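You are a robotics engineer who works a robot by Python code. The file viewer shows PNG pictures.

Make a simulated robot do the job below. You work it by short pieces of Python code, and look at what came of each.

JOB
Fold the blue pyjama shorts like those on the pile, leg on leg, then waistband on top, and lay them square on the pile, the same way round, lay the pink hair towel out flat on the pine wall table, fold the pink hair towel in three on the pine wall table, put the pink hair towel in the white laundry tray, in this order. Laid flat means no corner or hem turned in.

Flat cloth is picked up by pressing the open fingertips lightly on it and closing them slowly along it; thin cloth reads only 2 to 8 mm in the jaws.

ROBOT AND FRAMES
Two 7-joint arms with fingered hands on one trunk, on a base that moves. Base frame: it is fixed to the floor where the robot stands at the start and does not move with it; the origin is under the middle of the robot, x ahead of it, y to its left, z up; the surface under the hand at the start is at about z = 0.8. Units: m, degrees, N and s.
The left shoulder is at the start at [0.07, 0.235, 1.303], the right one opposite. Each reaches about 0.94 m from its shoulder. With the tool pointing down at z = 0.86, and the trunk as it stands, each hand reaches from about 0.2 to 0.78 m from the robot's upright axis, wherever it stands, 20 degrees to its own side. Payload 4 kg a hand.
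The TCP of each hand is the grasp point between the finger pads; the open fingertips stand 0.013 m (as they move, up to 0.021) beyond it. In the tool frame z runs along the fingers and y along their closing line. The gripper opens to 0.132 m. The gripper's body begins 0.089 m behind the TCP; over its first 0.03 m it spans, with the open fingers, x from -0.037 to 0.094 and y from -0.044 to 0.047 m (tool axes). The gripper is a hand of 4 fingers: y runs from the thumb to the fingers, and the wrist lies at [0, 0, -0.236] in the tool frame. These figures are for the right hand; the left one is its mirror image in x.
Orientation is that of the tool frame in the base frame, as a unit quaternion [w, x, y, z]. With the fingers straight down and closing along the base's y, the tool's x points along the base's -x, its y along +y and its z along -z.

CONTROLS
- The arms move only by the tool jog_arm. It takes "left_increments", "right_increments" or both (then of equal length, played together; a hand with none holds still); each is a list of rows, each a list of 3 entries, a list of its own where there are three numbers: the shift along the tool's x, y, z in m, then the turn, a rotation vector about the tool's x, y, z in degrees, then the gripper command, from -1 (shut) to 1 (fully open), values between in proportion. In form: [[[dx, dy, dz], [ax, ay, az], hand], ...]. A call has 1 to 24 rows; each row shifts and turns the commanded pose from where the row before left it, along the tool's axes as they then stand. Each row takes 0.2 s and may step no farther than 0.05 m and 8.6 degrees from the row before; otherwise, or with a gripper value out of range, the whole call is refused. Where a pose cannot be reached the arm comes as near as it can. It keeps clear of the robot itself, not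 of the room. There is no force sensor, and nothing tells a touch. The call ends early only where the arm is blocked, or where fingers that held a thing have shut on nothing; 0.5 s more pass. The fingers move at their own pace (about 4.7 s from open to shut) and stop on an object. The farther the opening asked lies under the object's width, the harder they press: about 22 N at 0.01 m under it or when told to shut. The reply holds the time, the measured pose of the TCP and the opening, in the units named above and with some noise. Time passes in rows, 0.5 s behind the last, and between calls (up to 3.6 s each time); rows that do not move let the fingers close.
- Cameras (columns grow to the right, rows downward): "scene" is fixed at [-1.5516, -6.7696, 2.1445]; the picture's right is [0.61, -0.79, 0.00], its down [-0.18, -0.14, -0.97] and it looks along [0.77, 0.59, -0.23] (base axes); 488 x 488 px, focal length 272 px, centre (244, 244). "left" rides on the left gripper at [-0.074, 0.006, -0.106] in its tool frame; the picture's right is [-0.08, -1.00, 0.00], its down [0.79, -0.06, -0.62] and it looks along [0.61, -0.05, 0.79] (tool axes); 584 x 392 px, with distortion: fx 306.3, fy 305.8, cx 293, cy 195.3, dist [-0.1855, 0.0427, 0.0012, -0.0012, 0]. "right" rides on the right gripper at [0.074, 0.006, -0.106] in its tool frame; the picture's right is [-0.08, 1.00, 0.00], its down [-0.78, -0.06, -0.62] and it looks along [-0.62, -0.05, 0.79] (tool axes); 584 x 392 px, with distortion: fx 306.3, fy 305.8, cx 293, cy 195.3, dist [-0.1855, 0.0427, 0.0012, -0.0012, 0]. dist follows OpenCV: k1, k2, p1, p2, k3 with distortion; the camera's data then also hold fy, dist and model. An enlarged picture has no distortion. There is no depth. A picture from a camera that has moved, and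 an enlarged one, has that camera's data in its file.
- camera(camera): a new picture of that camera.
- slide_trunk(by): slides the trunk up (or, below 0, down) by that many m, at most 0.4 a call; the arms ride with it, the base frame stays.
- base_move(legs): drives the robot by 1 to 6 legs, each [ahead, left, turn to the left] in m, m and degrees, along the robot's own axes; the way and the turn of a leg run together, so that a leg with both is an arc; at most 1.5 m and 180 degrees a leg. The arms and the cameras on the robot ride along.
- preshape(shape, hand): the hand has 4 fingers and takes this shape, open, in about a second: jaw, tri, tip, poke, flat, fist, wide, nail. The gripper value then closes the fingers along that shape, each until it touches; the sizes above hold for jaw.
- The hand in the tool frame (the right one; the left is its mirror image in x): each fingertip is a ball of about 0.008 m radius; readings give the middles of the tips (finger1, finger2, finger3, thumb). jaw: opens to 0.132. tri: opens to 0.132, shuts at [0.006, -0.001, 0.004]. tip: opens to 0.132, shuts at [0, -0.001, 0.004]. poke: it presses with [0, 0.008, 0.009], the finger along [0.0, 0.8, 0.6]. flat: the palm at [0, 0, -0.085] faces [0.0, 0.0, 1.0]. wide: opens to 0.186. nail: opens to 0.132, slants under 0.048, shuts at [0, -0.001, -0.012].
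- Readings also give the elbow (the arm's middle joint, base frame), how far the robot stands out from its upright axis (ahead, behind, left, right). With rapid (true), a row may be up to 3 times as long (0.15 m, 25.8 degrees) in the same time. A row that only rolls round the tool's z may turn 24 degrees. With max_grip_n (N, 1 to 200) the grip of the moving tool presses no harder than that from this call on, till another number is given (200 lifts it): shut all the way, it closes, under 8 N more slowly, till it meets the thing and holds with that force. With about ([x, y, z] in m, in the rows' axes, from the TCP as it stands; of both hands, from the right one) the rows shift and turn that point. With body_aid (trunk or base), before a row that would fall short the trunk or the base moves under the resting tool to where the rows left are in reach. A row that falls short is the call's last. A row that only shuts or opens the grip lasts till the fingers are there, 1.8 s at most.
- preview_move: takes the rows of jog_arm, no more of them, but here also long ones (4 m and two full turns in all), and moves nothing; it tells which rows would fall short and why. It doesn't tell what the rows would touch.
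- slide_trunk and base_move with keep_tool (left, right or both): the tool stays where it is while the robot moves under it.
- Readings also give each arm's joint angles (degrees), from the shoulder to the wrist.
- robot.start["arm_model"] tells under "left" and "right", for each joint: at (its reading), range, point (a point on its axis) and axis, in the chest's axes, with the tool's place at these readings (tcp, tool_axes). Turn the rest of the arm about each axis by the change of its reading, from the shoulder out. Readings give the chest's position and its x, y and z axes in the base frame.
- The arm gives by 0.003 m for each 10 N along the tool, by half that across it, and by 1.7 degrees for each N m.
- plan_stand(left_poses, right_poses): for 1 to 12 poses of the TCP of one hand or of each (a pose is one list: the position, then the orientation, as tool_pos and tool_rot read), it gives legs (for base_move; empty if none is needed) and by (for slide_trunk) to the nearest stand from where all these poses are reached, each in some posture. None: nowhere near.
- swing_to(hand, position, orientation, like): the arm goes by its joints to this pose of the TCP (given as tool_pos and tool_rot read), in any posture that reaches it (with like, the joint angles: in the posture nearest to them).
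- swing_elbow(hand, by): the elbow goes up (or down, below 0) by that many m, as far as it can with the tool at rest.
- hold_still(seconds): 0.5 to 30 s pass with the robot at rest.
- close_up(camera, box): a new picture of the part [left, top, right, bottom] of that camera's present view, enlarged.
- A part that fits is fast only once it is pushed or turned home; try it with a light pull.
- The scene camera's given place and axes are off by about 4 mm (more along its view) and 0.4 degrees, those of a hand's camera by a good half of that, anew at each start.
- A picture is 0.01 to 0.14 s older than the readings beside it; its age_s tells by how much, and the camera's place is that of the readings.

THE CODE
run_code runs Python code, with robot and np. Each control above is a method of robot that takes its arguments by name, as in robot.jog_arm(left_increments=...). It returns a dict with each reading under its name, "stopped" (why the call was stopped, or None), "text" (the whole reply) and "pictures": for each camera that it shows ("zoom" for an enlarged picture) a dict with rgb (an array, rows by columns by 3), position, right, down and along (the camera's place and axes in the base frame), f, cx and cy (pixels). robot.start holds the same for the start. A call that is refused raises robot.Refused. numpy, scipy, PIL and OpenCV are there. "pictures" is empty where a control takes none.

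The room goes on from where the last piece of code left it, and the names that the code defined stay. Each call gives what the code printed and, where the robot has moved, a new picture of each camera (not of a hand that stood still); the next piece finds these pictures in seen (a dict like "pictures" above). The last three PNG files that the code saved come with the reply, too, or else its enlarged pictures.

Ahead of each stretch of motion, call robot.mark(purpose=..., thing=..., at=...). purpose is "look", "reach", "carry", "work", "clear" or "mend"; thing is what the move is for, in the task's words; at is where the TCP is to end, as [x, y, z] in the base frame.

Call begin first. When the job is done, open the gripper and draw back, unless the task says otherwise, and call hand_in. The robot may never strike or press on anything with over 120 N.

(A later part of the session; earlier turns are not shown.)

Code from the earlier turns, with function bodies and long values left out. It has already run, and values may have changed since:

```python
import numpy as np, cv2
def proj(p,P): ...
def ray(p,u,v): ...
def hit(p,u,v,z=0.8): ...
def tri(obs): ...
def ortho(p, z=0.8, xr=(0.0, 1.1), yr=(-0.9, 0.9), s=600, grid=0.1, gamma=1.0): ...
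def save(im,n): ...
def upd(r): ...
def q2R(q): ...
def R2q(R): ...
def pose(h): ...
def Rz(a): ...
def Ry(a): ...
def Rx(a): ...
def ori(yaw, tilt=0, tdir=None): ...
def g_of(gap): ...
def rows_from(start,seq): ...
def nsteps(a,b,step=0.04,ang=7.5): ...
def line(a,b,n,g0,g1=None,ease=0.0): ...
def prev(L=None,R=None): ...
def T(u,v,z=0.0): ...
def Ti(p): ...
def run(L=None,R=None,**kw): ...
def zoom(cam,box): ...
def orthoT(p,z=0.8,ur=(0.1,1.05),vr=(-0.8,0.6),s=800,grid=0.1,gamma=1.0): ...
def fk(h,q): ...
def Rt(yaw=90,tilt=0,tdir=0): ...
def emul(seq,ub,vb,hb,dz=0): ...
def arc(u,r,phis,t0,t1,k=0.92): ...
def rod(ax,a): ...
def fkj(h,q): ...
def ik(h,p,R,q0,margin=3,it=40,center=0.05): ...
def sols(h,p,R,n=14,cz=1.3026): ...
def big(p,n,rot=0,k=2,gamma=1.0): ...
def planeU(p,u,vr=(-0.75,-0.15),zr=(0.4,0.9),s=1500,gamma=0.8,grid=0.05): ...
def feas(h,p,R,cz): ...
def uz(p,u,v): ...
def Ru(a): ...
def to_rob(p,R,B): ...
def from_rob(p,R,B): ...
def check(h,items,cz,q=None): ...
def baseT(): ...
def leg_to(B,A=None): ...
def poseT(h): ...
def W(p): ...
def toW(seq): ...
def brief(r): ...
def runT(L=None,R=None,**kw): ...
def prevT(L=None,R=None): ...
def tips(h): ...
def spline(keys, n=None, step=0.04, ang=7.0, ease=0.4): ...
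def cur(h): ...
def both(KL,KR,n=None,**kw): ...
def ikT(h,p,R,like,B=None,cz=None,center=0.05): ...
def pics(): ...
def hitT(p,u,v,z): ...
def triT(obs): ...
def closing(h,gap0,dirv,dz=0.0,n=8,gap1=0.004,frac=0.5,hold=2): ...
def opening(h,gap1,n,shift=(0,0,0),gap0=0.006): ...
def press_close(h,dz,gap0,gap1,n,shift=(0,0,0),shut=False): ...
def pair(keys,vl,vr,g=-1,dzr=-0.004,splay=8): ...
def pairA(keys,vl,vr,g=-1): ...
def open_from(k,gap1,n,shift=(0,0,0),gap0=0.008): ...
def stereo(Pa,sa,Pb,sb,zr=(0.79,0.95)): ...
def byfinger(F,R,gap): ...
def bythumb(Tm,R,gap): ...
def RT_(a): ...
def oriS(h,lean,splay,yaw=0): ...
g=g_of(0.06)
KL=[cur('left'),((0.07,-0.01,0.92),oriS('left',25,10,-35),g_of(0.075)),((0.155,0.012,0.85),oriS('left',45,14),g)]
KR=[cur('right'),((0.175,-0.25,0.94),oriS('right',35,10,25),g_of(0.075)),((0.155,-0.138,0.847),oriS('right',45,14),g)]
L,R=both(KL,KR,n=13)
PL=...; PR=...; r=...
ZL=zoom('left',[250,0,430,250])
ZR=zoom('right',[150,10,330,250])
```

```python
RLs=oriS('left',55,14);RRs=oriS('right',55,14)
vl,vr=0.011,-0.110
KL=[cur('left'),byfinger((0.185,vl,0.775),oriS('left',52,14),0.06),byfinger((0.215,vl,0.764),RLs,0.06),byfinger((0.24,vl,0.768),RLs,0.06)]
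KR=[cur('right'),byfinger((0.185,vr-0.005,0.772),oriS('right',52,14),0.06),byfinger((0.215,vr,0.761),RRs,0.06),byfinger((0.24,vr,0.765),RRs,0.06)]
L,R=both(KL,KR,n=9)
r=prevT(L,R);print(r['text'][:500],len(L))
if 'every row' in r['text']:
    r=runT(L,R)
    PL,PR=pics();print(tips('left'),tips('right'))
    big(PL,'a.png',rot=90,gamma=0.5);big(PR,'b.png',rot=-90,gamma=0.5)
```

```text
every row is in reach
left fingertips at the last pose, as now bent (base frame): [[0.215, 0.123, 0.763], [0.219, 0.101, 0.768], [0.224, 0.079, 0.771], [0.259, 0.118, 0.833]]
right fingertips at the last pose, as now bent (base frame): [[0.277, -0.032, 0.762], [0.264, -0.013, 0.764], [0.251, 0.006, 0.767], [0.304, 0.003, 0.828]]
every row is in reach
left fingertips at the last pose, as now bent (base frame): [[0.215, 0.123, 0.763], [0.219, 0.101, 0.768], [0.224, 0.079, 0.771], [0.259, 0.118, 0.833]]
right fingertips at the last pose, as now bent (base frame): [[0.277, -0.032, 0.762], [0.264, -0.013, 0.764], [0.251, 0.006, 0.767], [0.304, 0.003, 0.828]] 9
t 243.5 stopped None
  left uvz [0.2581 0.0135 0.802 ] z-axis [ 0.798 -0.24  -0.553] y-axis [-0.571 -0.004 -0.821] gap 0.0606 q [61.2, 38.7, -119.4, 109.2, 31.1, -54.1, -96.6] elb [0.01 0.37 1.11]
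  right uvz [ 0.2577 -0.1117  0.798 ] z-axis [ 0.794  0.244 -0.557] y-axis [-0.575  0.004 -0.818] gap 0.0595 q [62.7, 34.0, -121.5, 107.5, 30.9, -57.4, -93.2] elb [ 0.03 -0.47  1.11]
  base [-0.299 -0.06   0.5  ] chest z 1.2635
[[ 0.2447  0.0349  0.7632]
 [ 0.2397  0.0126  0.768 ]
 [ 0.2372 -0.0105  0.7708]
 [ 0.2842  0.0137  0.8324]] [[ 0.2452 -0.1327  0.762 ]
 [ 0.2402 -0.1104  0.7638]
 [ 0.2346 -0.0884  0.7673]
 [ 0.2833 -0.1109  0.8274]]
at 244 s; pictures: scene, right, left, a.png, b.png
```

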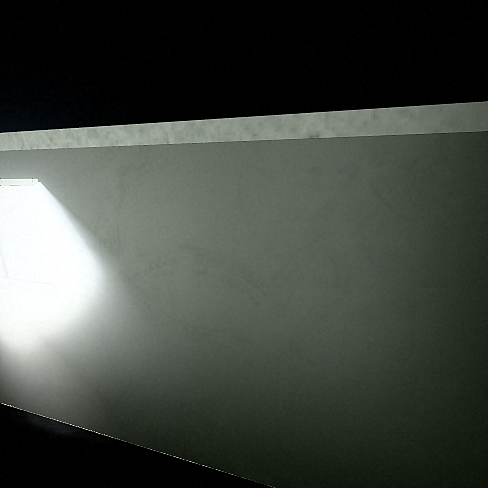

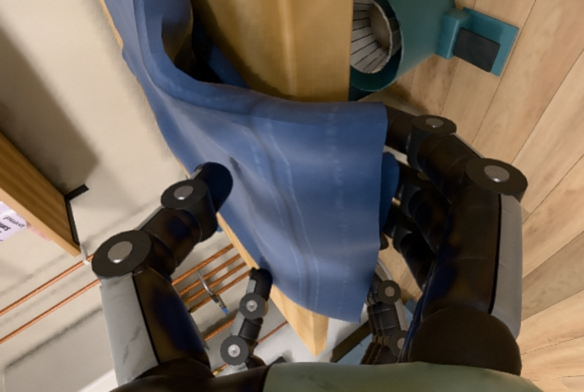

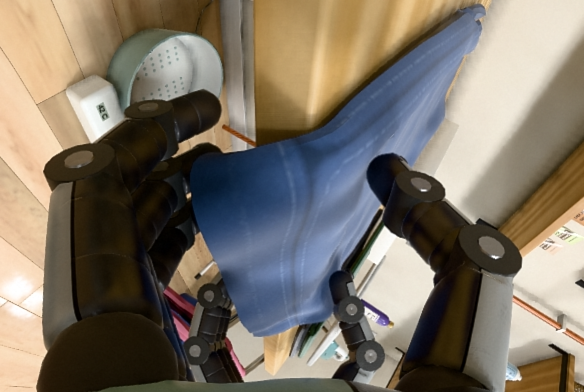

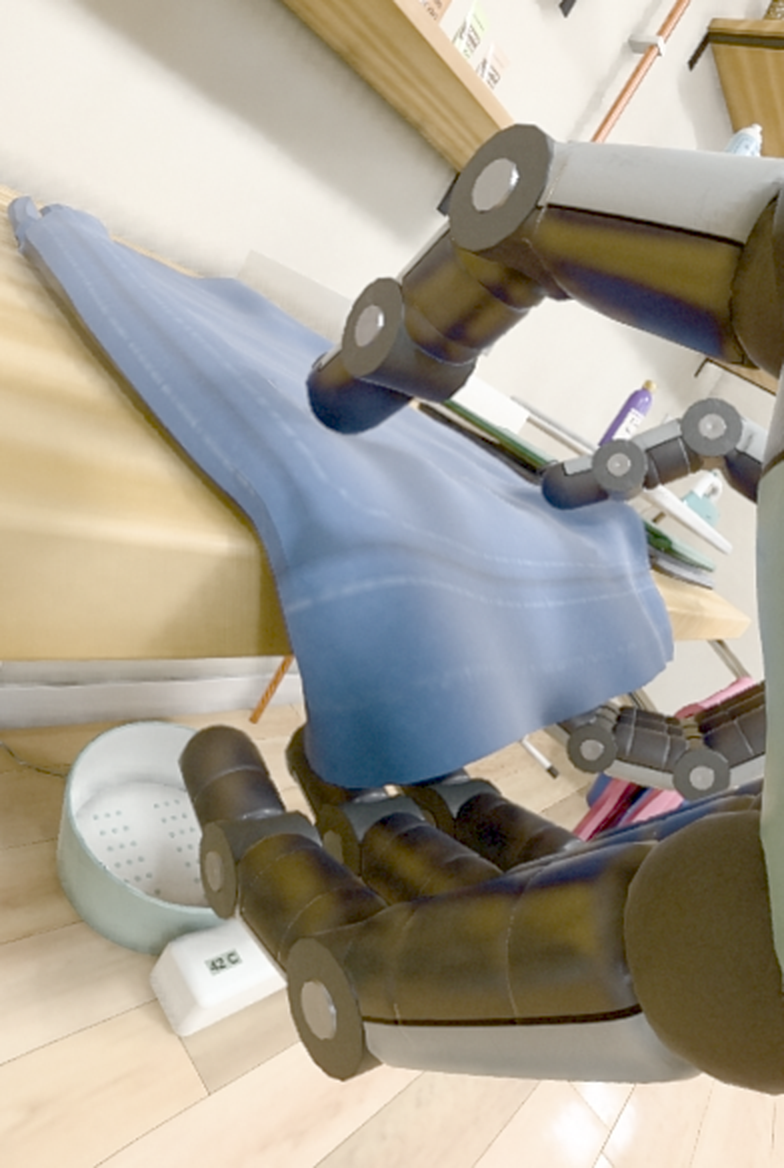

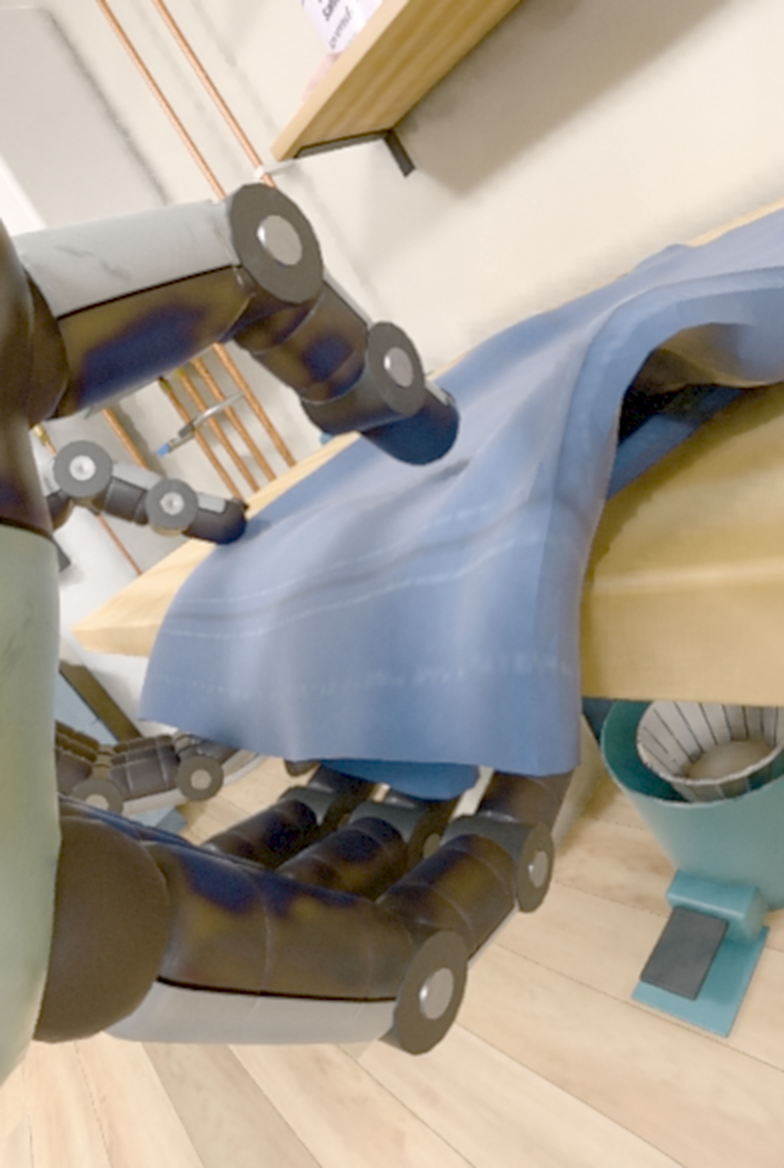

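```python
n=11;L=[];R=[]
for i in range(1,n+1):
    gp=0.06+(0.006-0.06)*i/n;f=min(1,i/8)
    u=0.24-0.004*f;z=0.768+0.046*f
    L.append(byfinger((u,vl-0.001,z),RLs,gp));R.append(byfinger((u,vr+0.001*0,z-0.003),RRs,gp))
L+=[(L[-1][0],RLs,-1.0)]*2;R+=[(R[-1][0],RRs,-1.0)]*2
r=prevT(L,R);print(r['text'][:100],len(L))
if 'every row' in r['text']:
    r=runT(L,R)
    PL,PR=pics();print(tips('left'),tips('right'))
    big(PL,'a.png',rot=90,gamma=0.5);big(PR,'b.png',rot=-90,gamma=0.5)
```

```text
every row is in reach
left fingertips at the last pose, as now bent (base frame): [[0.197, 0.114, 0.787], [0.201, 0.091, 0.792], [0.206, 0.069, 0.795], [0.242, 0.108, 0.856]]
right fingertips at the last pose, as now bent (base frame): [[0.259, -0.039, 0.787], [0.245, -0.02, 0.789], [0.233, -0.001, 0.792], [0.285, -0.004, 0.853]]
every row is in reach
left fingertips at the last pose, as now bent (base frame): [[0.197, 0.114, 0. 13
t 247.0 stopped None
  left uvz [0.2387 0.0108 0.8256] z-axis [ 0.797 -0.242 -0.553] y-axis [-0.57  -0.002 -0.821] gap 0.0051 q [62.4, 40.0, -120.6, 115.2, 35.2, -57.7, -101.1] elb [0.01 0.37 1.12]
  right uvz [ 0.238  -0.11    0.8233] z-axis [ 0.799  0.243 -0.55 ] y-axis [-0.567 -0.003 -0.824] gap 0.0044 q [64.7, 34.4, -124.2, 113.4, 37.3, -61.6, -98.6] elb [ 0.04 -0.47  1.12]
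  base [-0.299 -0.06   0.5  ] chest z 1.2635
[[ 0.2442  0.0329  0.8205]
 [ 0.2354  0.0099  0.8134]
 [ 0.2343 -0.0125  0.8241]
 [ 0.2438  0.0109  0.8309]] [[ 0.2431 -0.1316  0.8154]
 [ 0.2351 -0.1083  0.8094]
 [ 0.2333 -0.0876  0.8218]
 [ 0.2425 -0.1094  0.8281]]
at 247 s; pictures: scene, right, left, a.png, b.png
```

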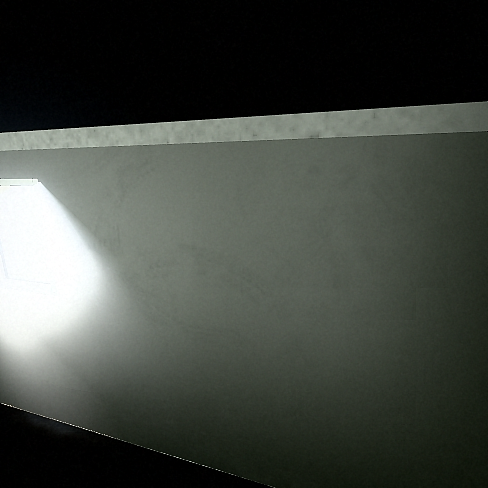

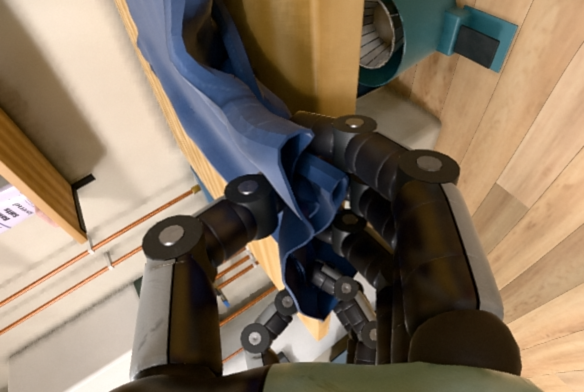

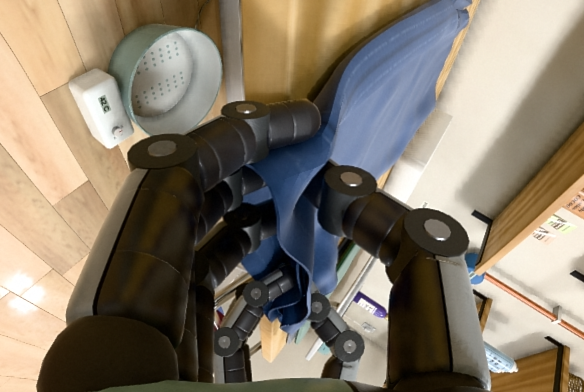

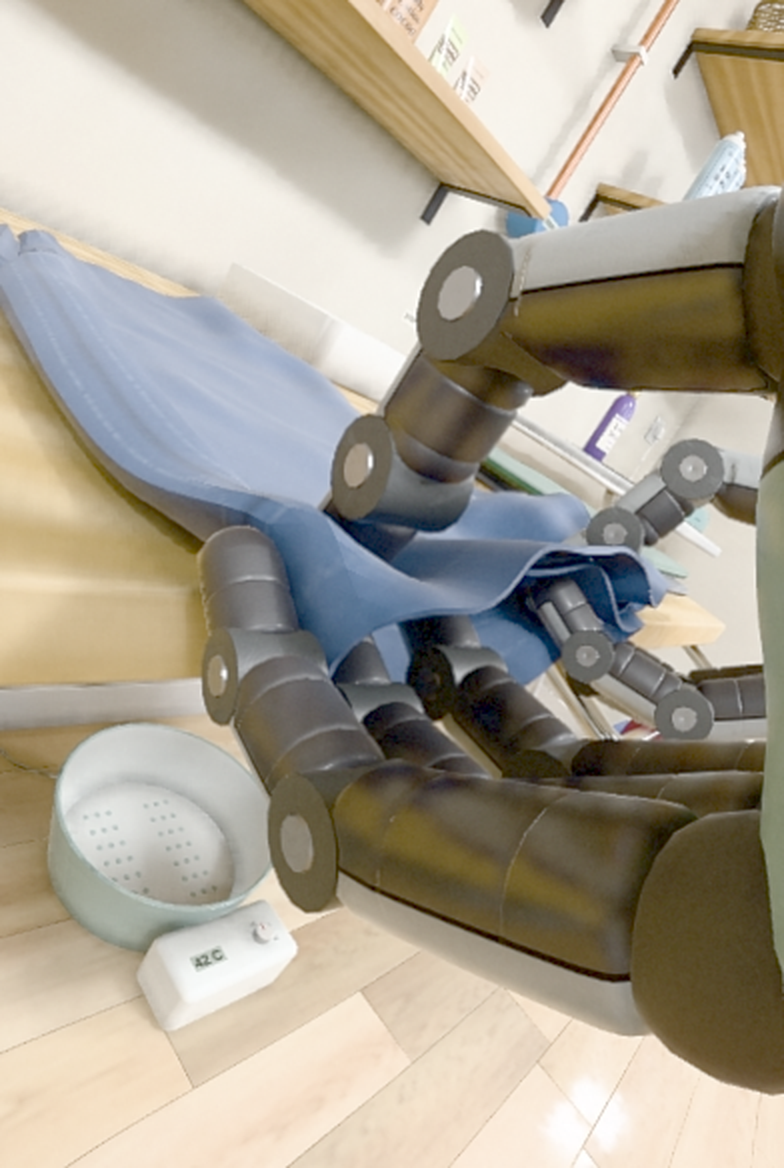

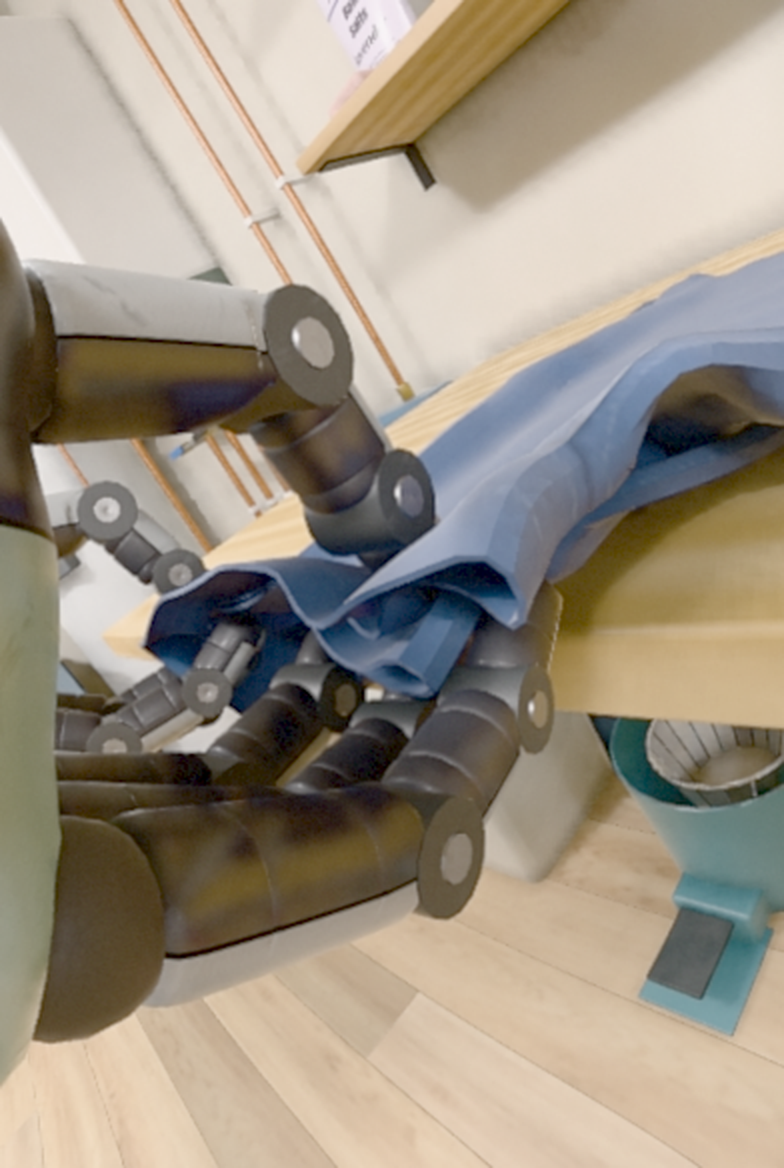

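```python
ZL=zoom('left',[215,110,365,340]);ZR=zoom('right',[255,215,385,345])
big(ZL,'a.png',rot=90,gamma=0.45);big(ZR,'b.png',rot=-90,gamma=0.4)
ZR2=zoom('right',[240,100,380,260]);big(ZR2,'c.png',rot=-90,gamma=0.45)
```

```text
at 247 s; pictures: a.png, b.png, c.png
```

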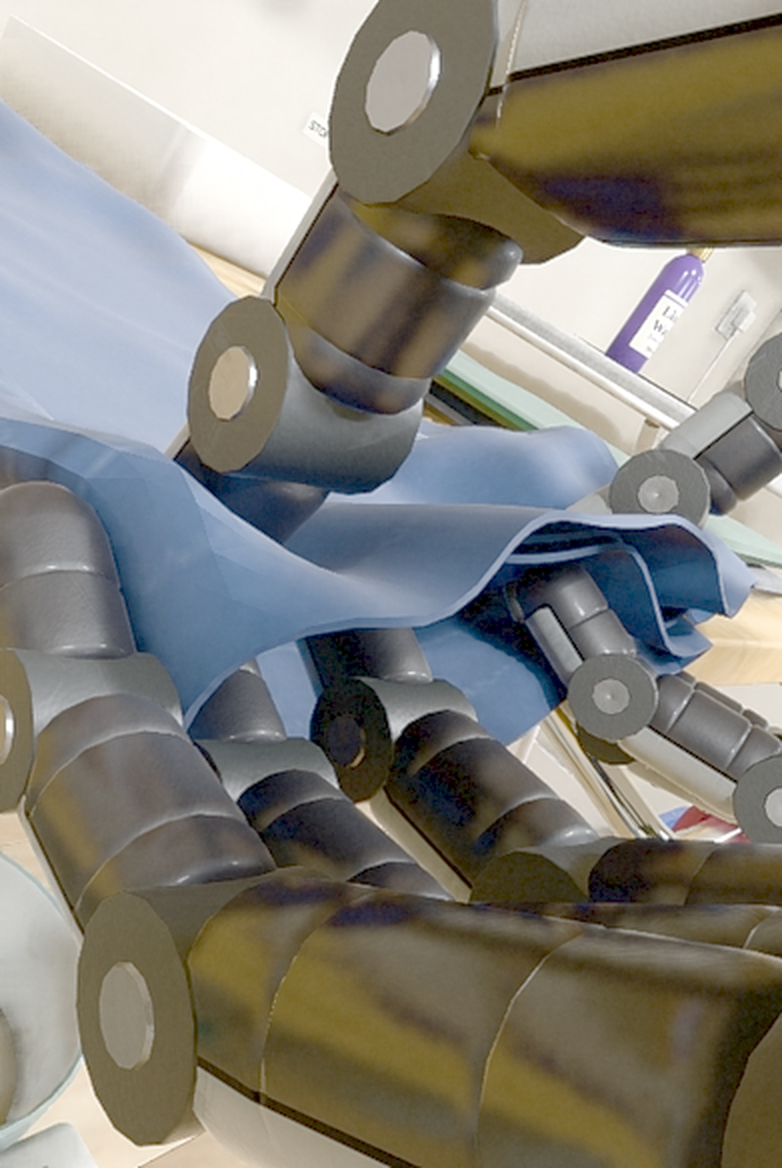

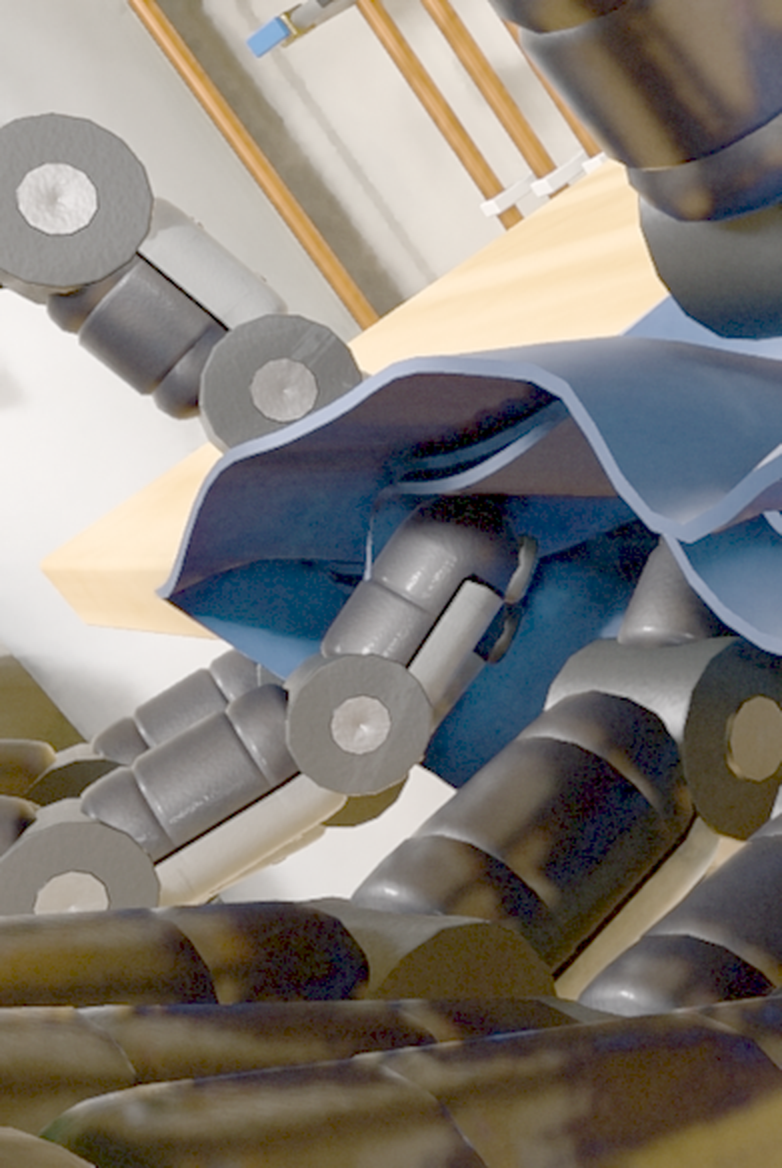

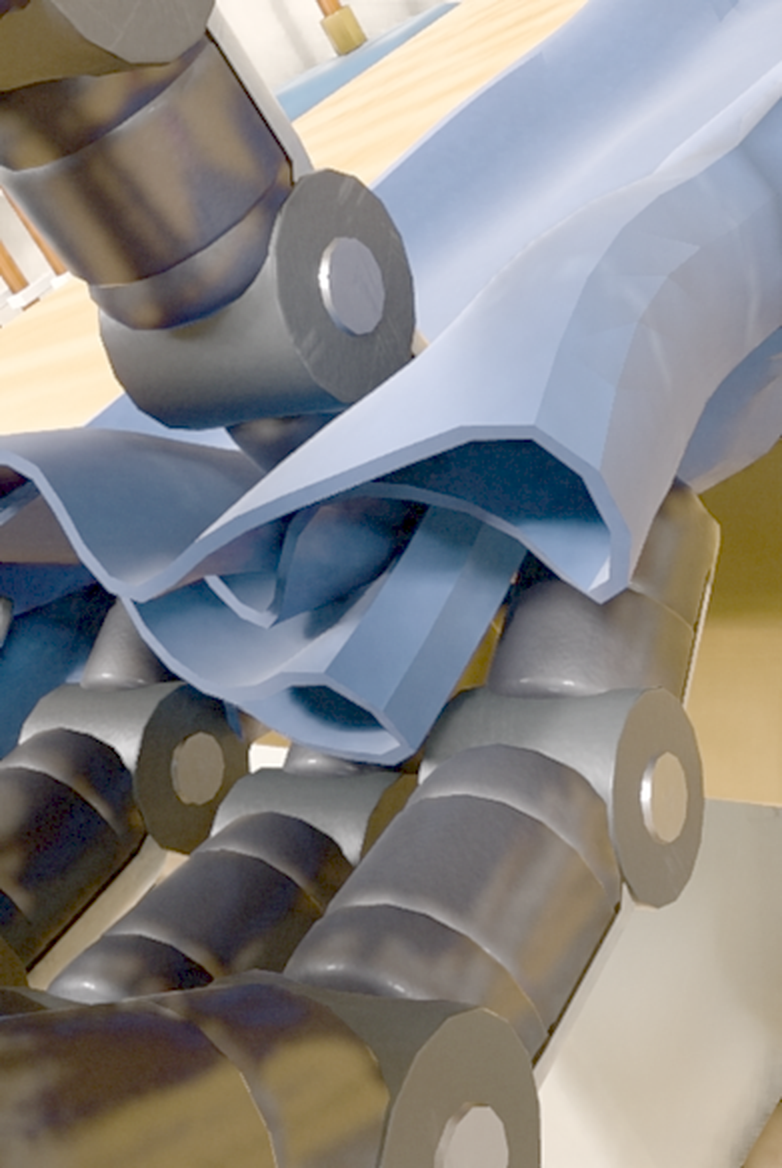

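```python
robot.mark(purpose='work',thing='blue pyjama shorts, waistband on top',at=W((0.45,-0.05,0.845)))
def pairS(keys,vl,vr,sp=14,dzr=-0.003,g=-1):
    KL=[cur('left')]+[((u,vl,z),oriS('left',t,sp),g) for u,z,t in keys]
    KR=[cur('right')]+[((u,vr,z+dzr),oriS('right',t,sp),g) for u,z,t in keys]
    return KL,KR
L,R=both(*pairS([(0.205,0.885,44),(0.178,0.965,31),(0.165,1.03,22)],0.011,-0.111),n=14)
r=prevT(L,R);print(r['text'][:100],len(L))
if 'every row' in r['text']:
    r=runT(L,R)
    PL,PR=pics()
    big(PL,'a.png',rot=90,gamma=0.5);big(PR,'b.png',rot=-90,gamma=0.5)
    A=orthoT(PL,0.808,(0.15,0.6),(-0.35,0.2),1400,0.05,0.55);B=orthoT(PR,0.808,(0.15,0.6),(-0.35,0.2),1400,0.05,0.55);save(np.hstack([A,B]),'c.png')
```

```text
every row is in reach
left fingertips at the last pose, as now bent (base frame): [[0.144, 0.093, 1.023], [0.142, 0.067, 1.022], [0.154, 0.048, 1.031], [0.156, 0.074, 1.032]]
right fingertips at the last pose, as now bent (base frame): [[0.203, -0.063, 1.018], [0.186, -0.045, 1.017], [0.182, -0.023, 1.029], [0.202, -0.039, 1.028]]
every row is in reach
left fingertips at the last pose, as now bent (base frame): [[0.144, 0.093, 1. 14
t 250.5 stopped None
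  left uvz [0.1652 0.009  1.0318] z-axis [ 0.36  -0.238 -0.902] y-axis [-0.928  0.005 -0.372] gap 0.0025 q [104.8, 38.4, -94.2, 133.6, -73.5, -10.9, 2.0] elb [0.05 0.36 1.34]
  right uvz [ 0.1647 -0.111   1.0283] z-axis [ 0.366  0.242 -0.899] y-axis [-0.926  0.002 -0.376] gap 0.0034 q [101.3, 34.1, -90.9, 132.3, -76.8, -13.2, 5.7] elb [ 0.07 -0.47  1.32]
  base [-0.299 -0.06   0.5  ] chest z 1.2637
at 251 s; pictures: scene, right, left, a.png, b.png, c.png
```

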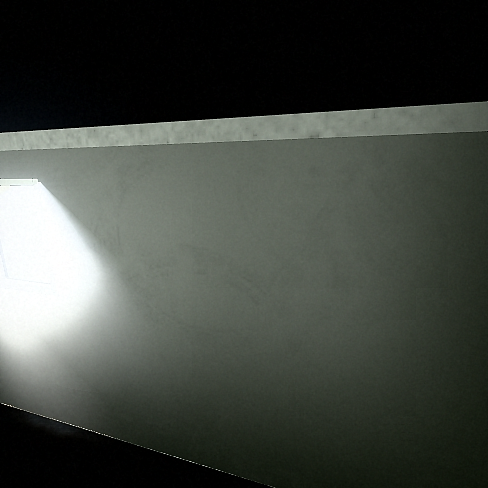

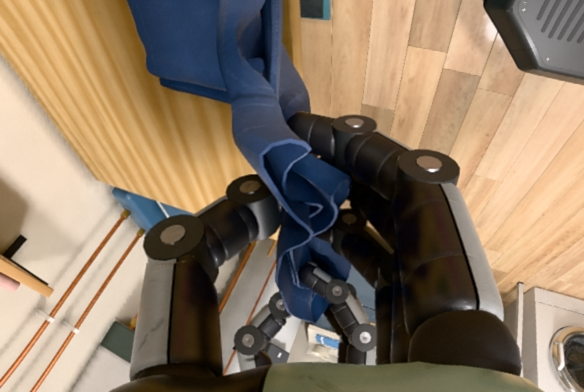

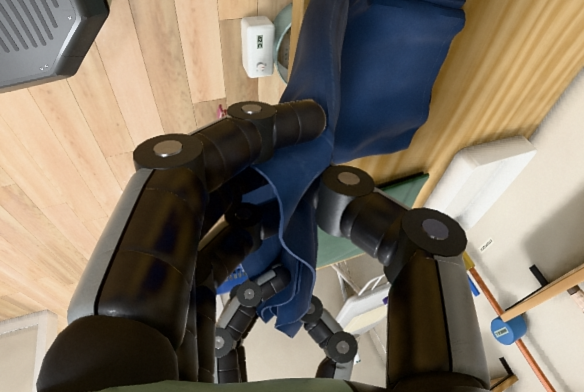

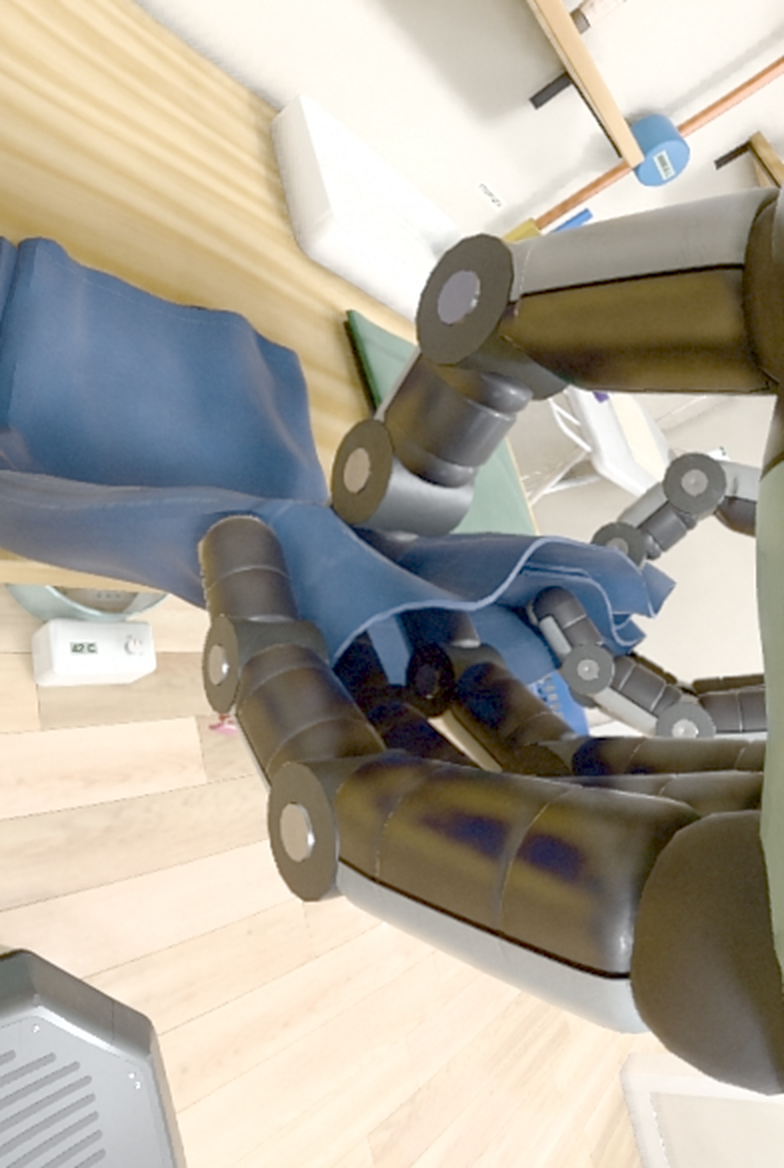

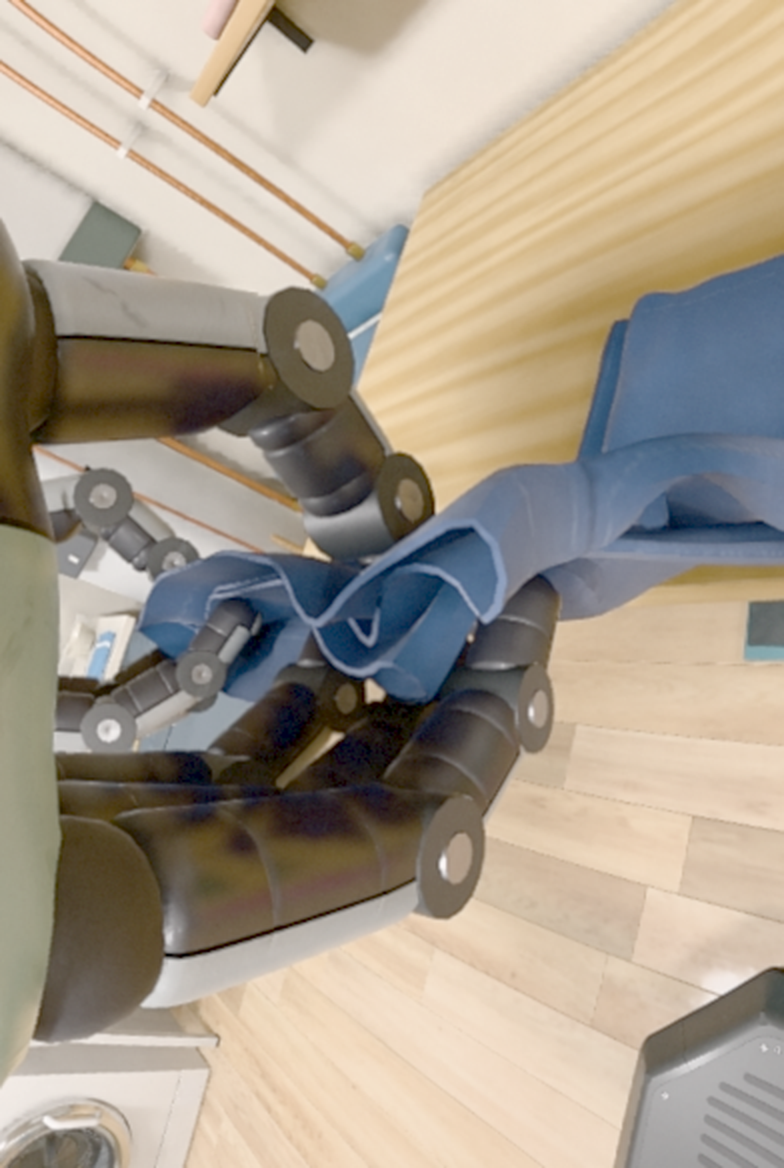

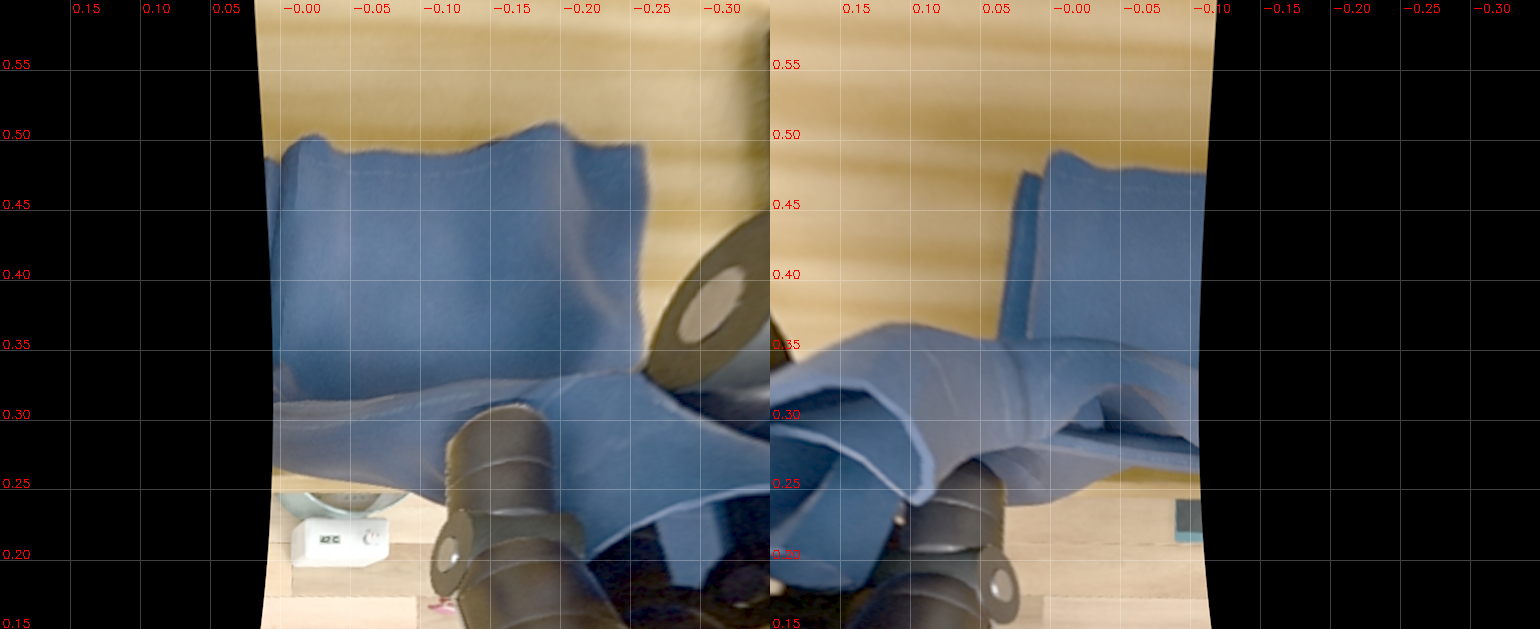

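```python
L,R=both(*pairS([(0.148,1.082,15)],0.011,-0.111),n=6)
r=prevT(L,R);print(r['text'][:300],len(L))
if 'every row' in r['text']:
    r=runT(L,R)
    PL,PR=pics()
    big(PL,'a.png',rot=90,gamma=0.5);big(PR,'b.png',rot=-90,gamma=0.5)
    A=orthoT(PL,0.81,(0.15,0.6),(-0.35,0.2),1400,0.05,0.55);B=orthoT(PR,0.807,(0.15,0.6),(-0.35,0.2),1400,0.05,0.55);save(np.hstack([A,B]),'c.png')
```

```text
every row is in reach
left fingertips at the last pose, as now bent (base frame): [[0.128, 0.088, 1.074], [0.124, 0.062, 1.072], [0.139, 0.044, 1.083], [0.138, 0.069, 1.081]]
right fingertips at the last pose, as now bent (base frame): [[0.187, -0.069, 1.069], [0.168, -0.052, 1.069], [0.167, -0.029, 1.079], [0.186, -0.046, 1.078]]
every row is in reach
left fingertips at the last pose, as now bent (base frame): [[0.128, 0.088, 1.074], [0.124, 0.062, 1.072], [0.139, 0.044, 1.083], [0.138, 0.069, 1.081]]
right fingertips at the last pose, as now bent (base frame): [[0.187, -0.069, 1.069], [0.168, -0.052, 1.069], [0.167, -0.029, 6
t 252.6 stopped None
  left uvz [0.1487 0.0103 1.0811] z-axis [ 0.253 -0.243 -0.936] y-axis [-0.966 -0.004 -0.26 ] gap 0.0025 q [116.9, 39.0, -96.7, 131.8, -70.2, 6.4, 4.2] elb [0.03 0.37 1.39]
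  right uvz [ 0.1483 -0.1097  1.0788] z-axis [ 0.245  0.241 -0.939] y-axis [-0.968  0.001 -0.253] gap 0.0034 q [116.4, 34.3, -96.3, 130.1, -70.1, 5.8, 7.6] elb [ 0.05 -0.47  1.4 ]
  base [-0.299 -0.06   0.5  ] chest z 1.2629
at 253 s; pictures: scene, right, left, a.png, b.png, c.png
```

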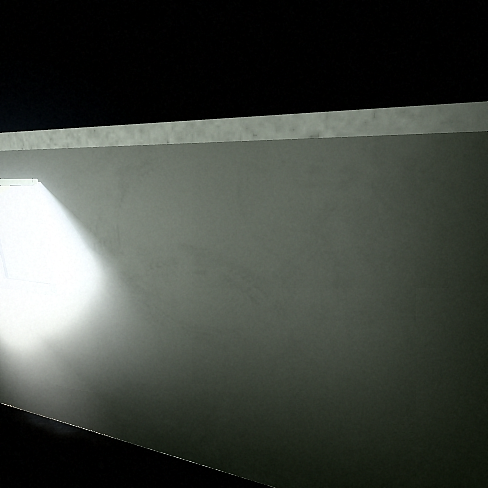

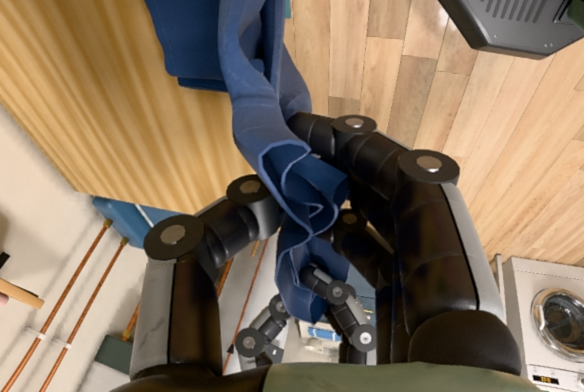

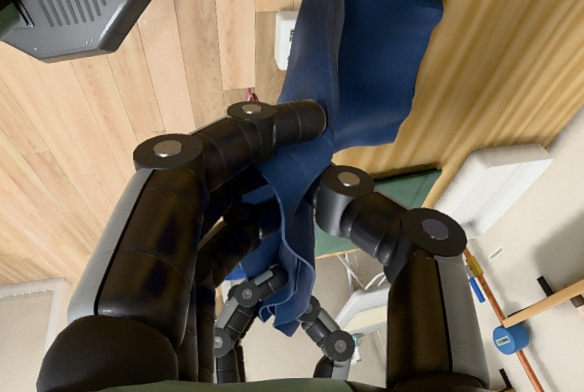

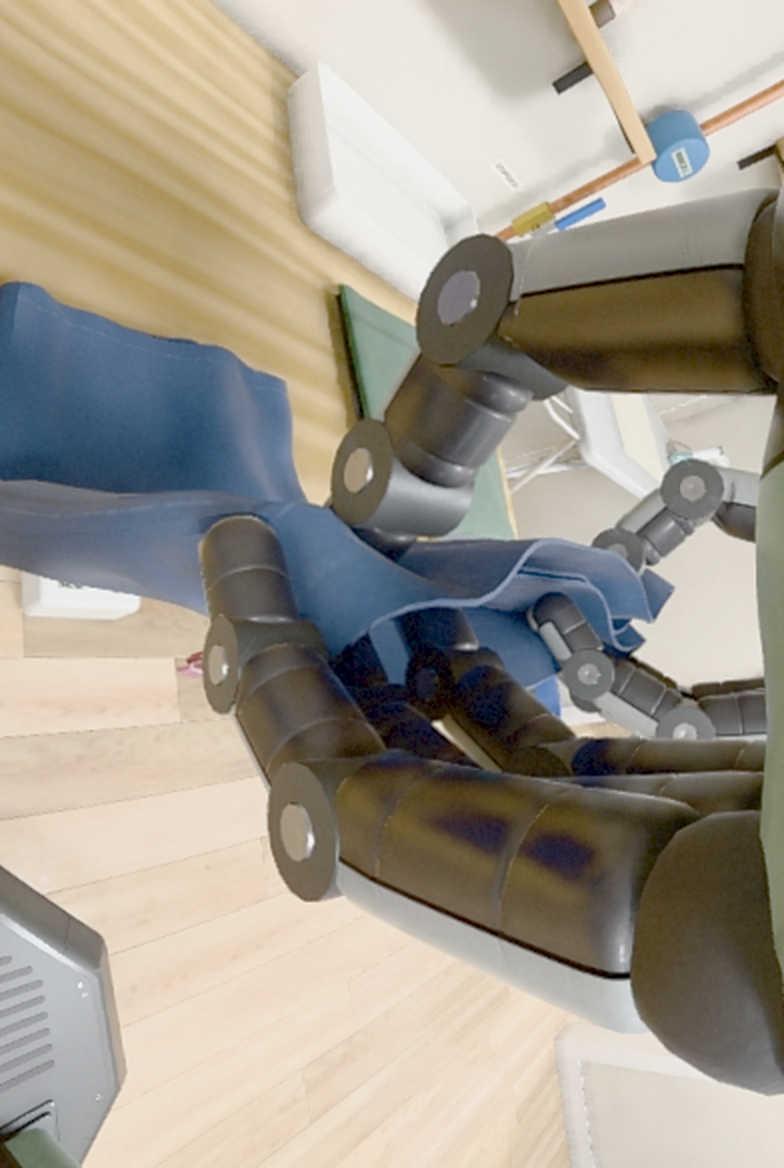

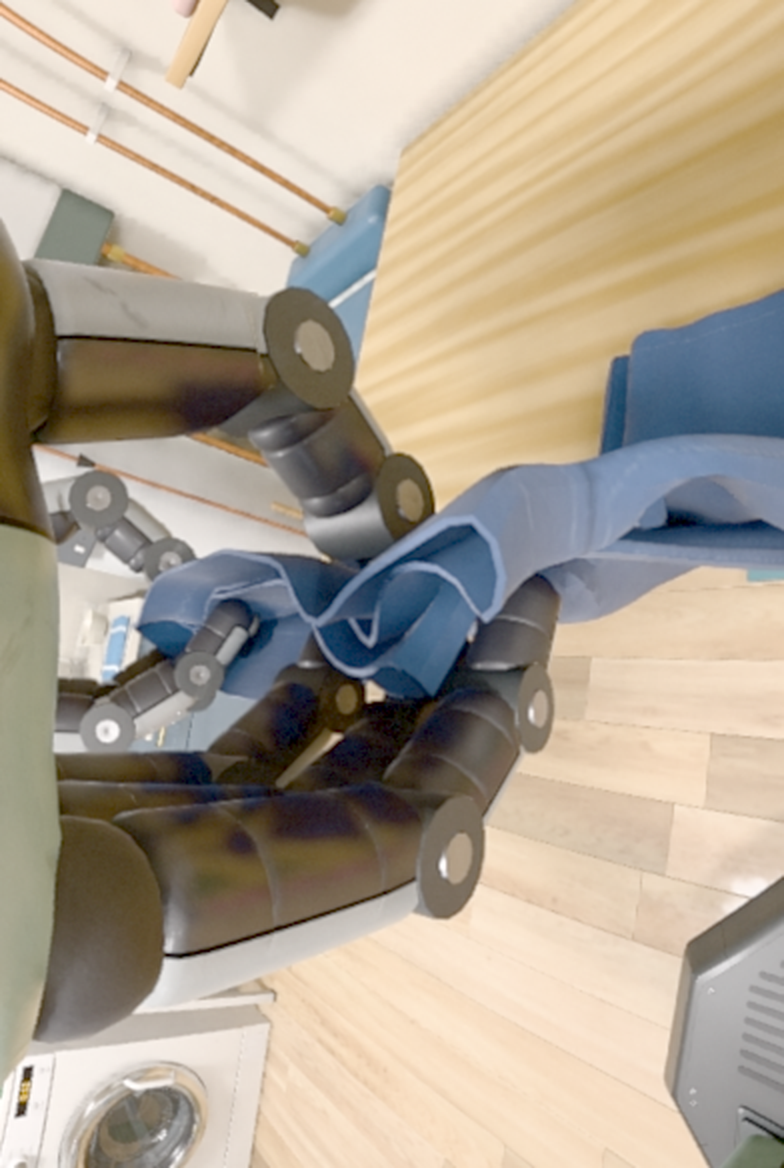

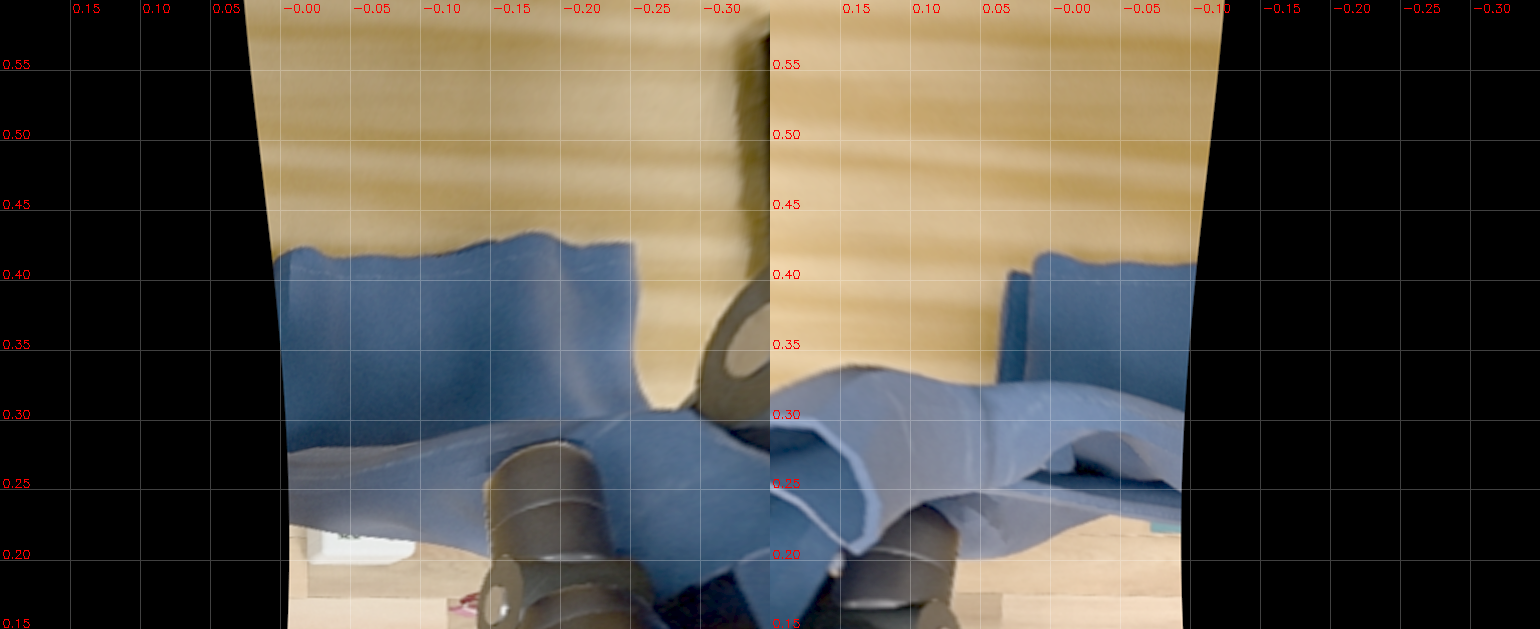

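```python
keys=[(0.215,1.072,12),(0.30,1.022,10),(0.37,0.948,11),(0.418,0.878,14),(0.44,0.843,16)]
KL=[cur('left')];KR=[cur('right')]
for i,(u,z,t) in enumerate(keys):
    dv=0.013*min(1,(i+1)/3)
    KL.append(((u,0.011+dv,z),oriS('left',t,14),-1));KR.append(((u,-0.111+dv,z-0.003),oriS('right',t,14),-1))
L,R=both(KL,KR,n=20)
r=prevT(L,R);print(r['text'][:100],len(L))
if 'every row' in r['text']:
    r=runT(L,R)
    PL,PR=pics()
    big(PL,'a.png',rot=90,gamma=0.5);big(PR,'b.png',rot=-90,gamma=0.5)
    A=orthoT(PL,0.815,(0.15,0.6),(-0.35,0.2),1400,0.05,0.55);B=orthoT(PR,0.812,(0.15,0.6),(-0.35,0.2),1400,0.05,0.55);save(np.hstack([A,B]),'c.png')
```

```text
every row is in reach
left fingertips at the last pose, as now bent (base frame): [[0.393, 0.209, 0.835], [0.388, 0.182, 0.833], [0.403, 0.164, 0.843], [0.403, 0.189, 0.843]]
right fingertips at the last pose, as now bent (base frame): [[0.453, 0.052, 0.831], [0.435, 0.07, 0.83], [0.433, 0.092, 0.841], [0.452, 0.075, 0.841]]
every row is in reach
left fingertips at the last pose, as now bent (base frame): [[0.393, 0.209, 0. 20
t 257.7 stopped None
  left uvz [0.4388 0.0228 0.8434] z-axis [ 0.254 -0.243 -0.936] y-axis [-0.965  0.001 -0.262] gap 0.0025 q [87.4, 13.0, -114.4, 52.7, -46.8, 12.2, -45.0] elb [0.11 0.22 1.23]
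  right uvz [ 0.4415 -0.0973  0.8413] z-axis [ 0.261  0.244 -0.934] y-axis [-0.963 -0.007 -0.271] gap 0.0034 q [86.9, 6.6, -115.9, 48.4, -46.1, 12.5, -41.5] elb [ 0.12 -0.31  1.23]
  base [-0.299 -0.06   0.5  ] chest z 1.2628
at 258 s; pictures: scene, right, left, a.png, b.png, c.png
```

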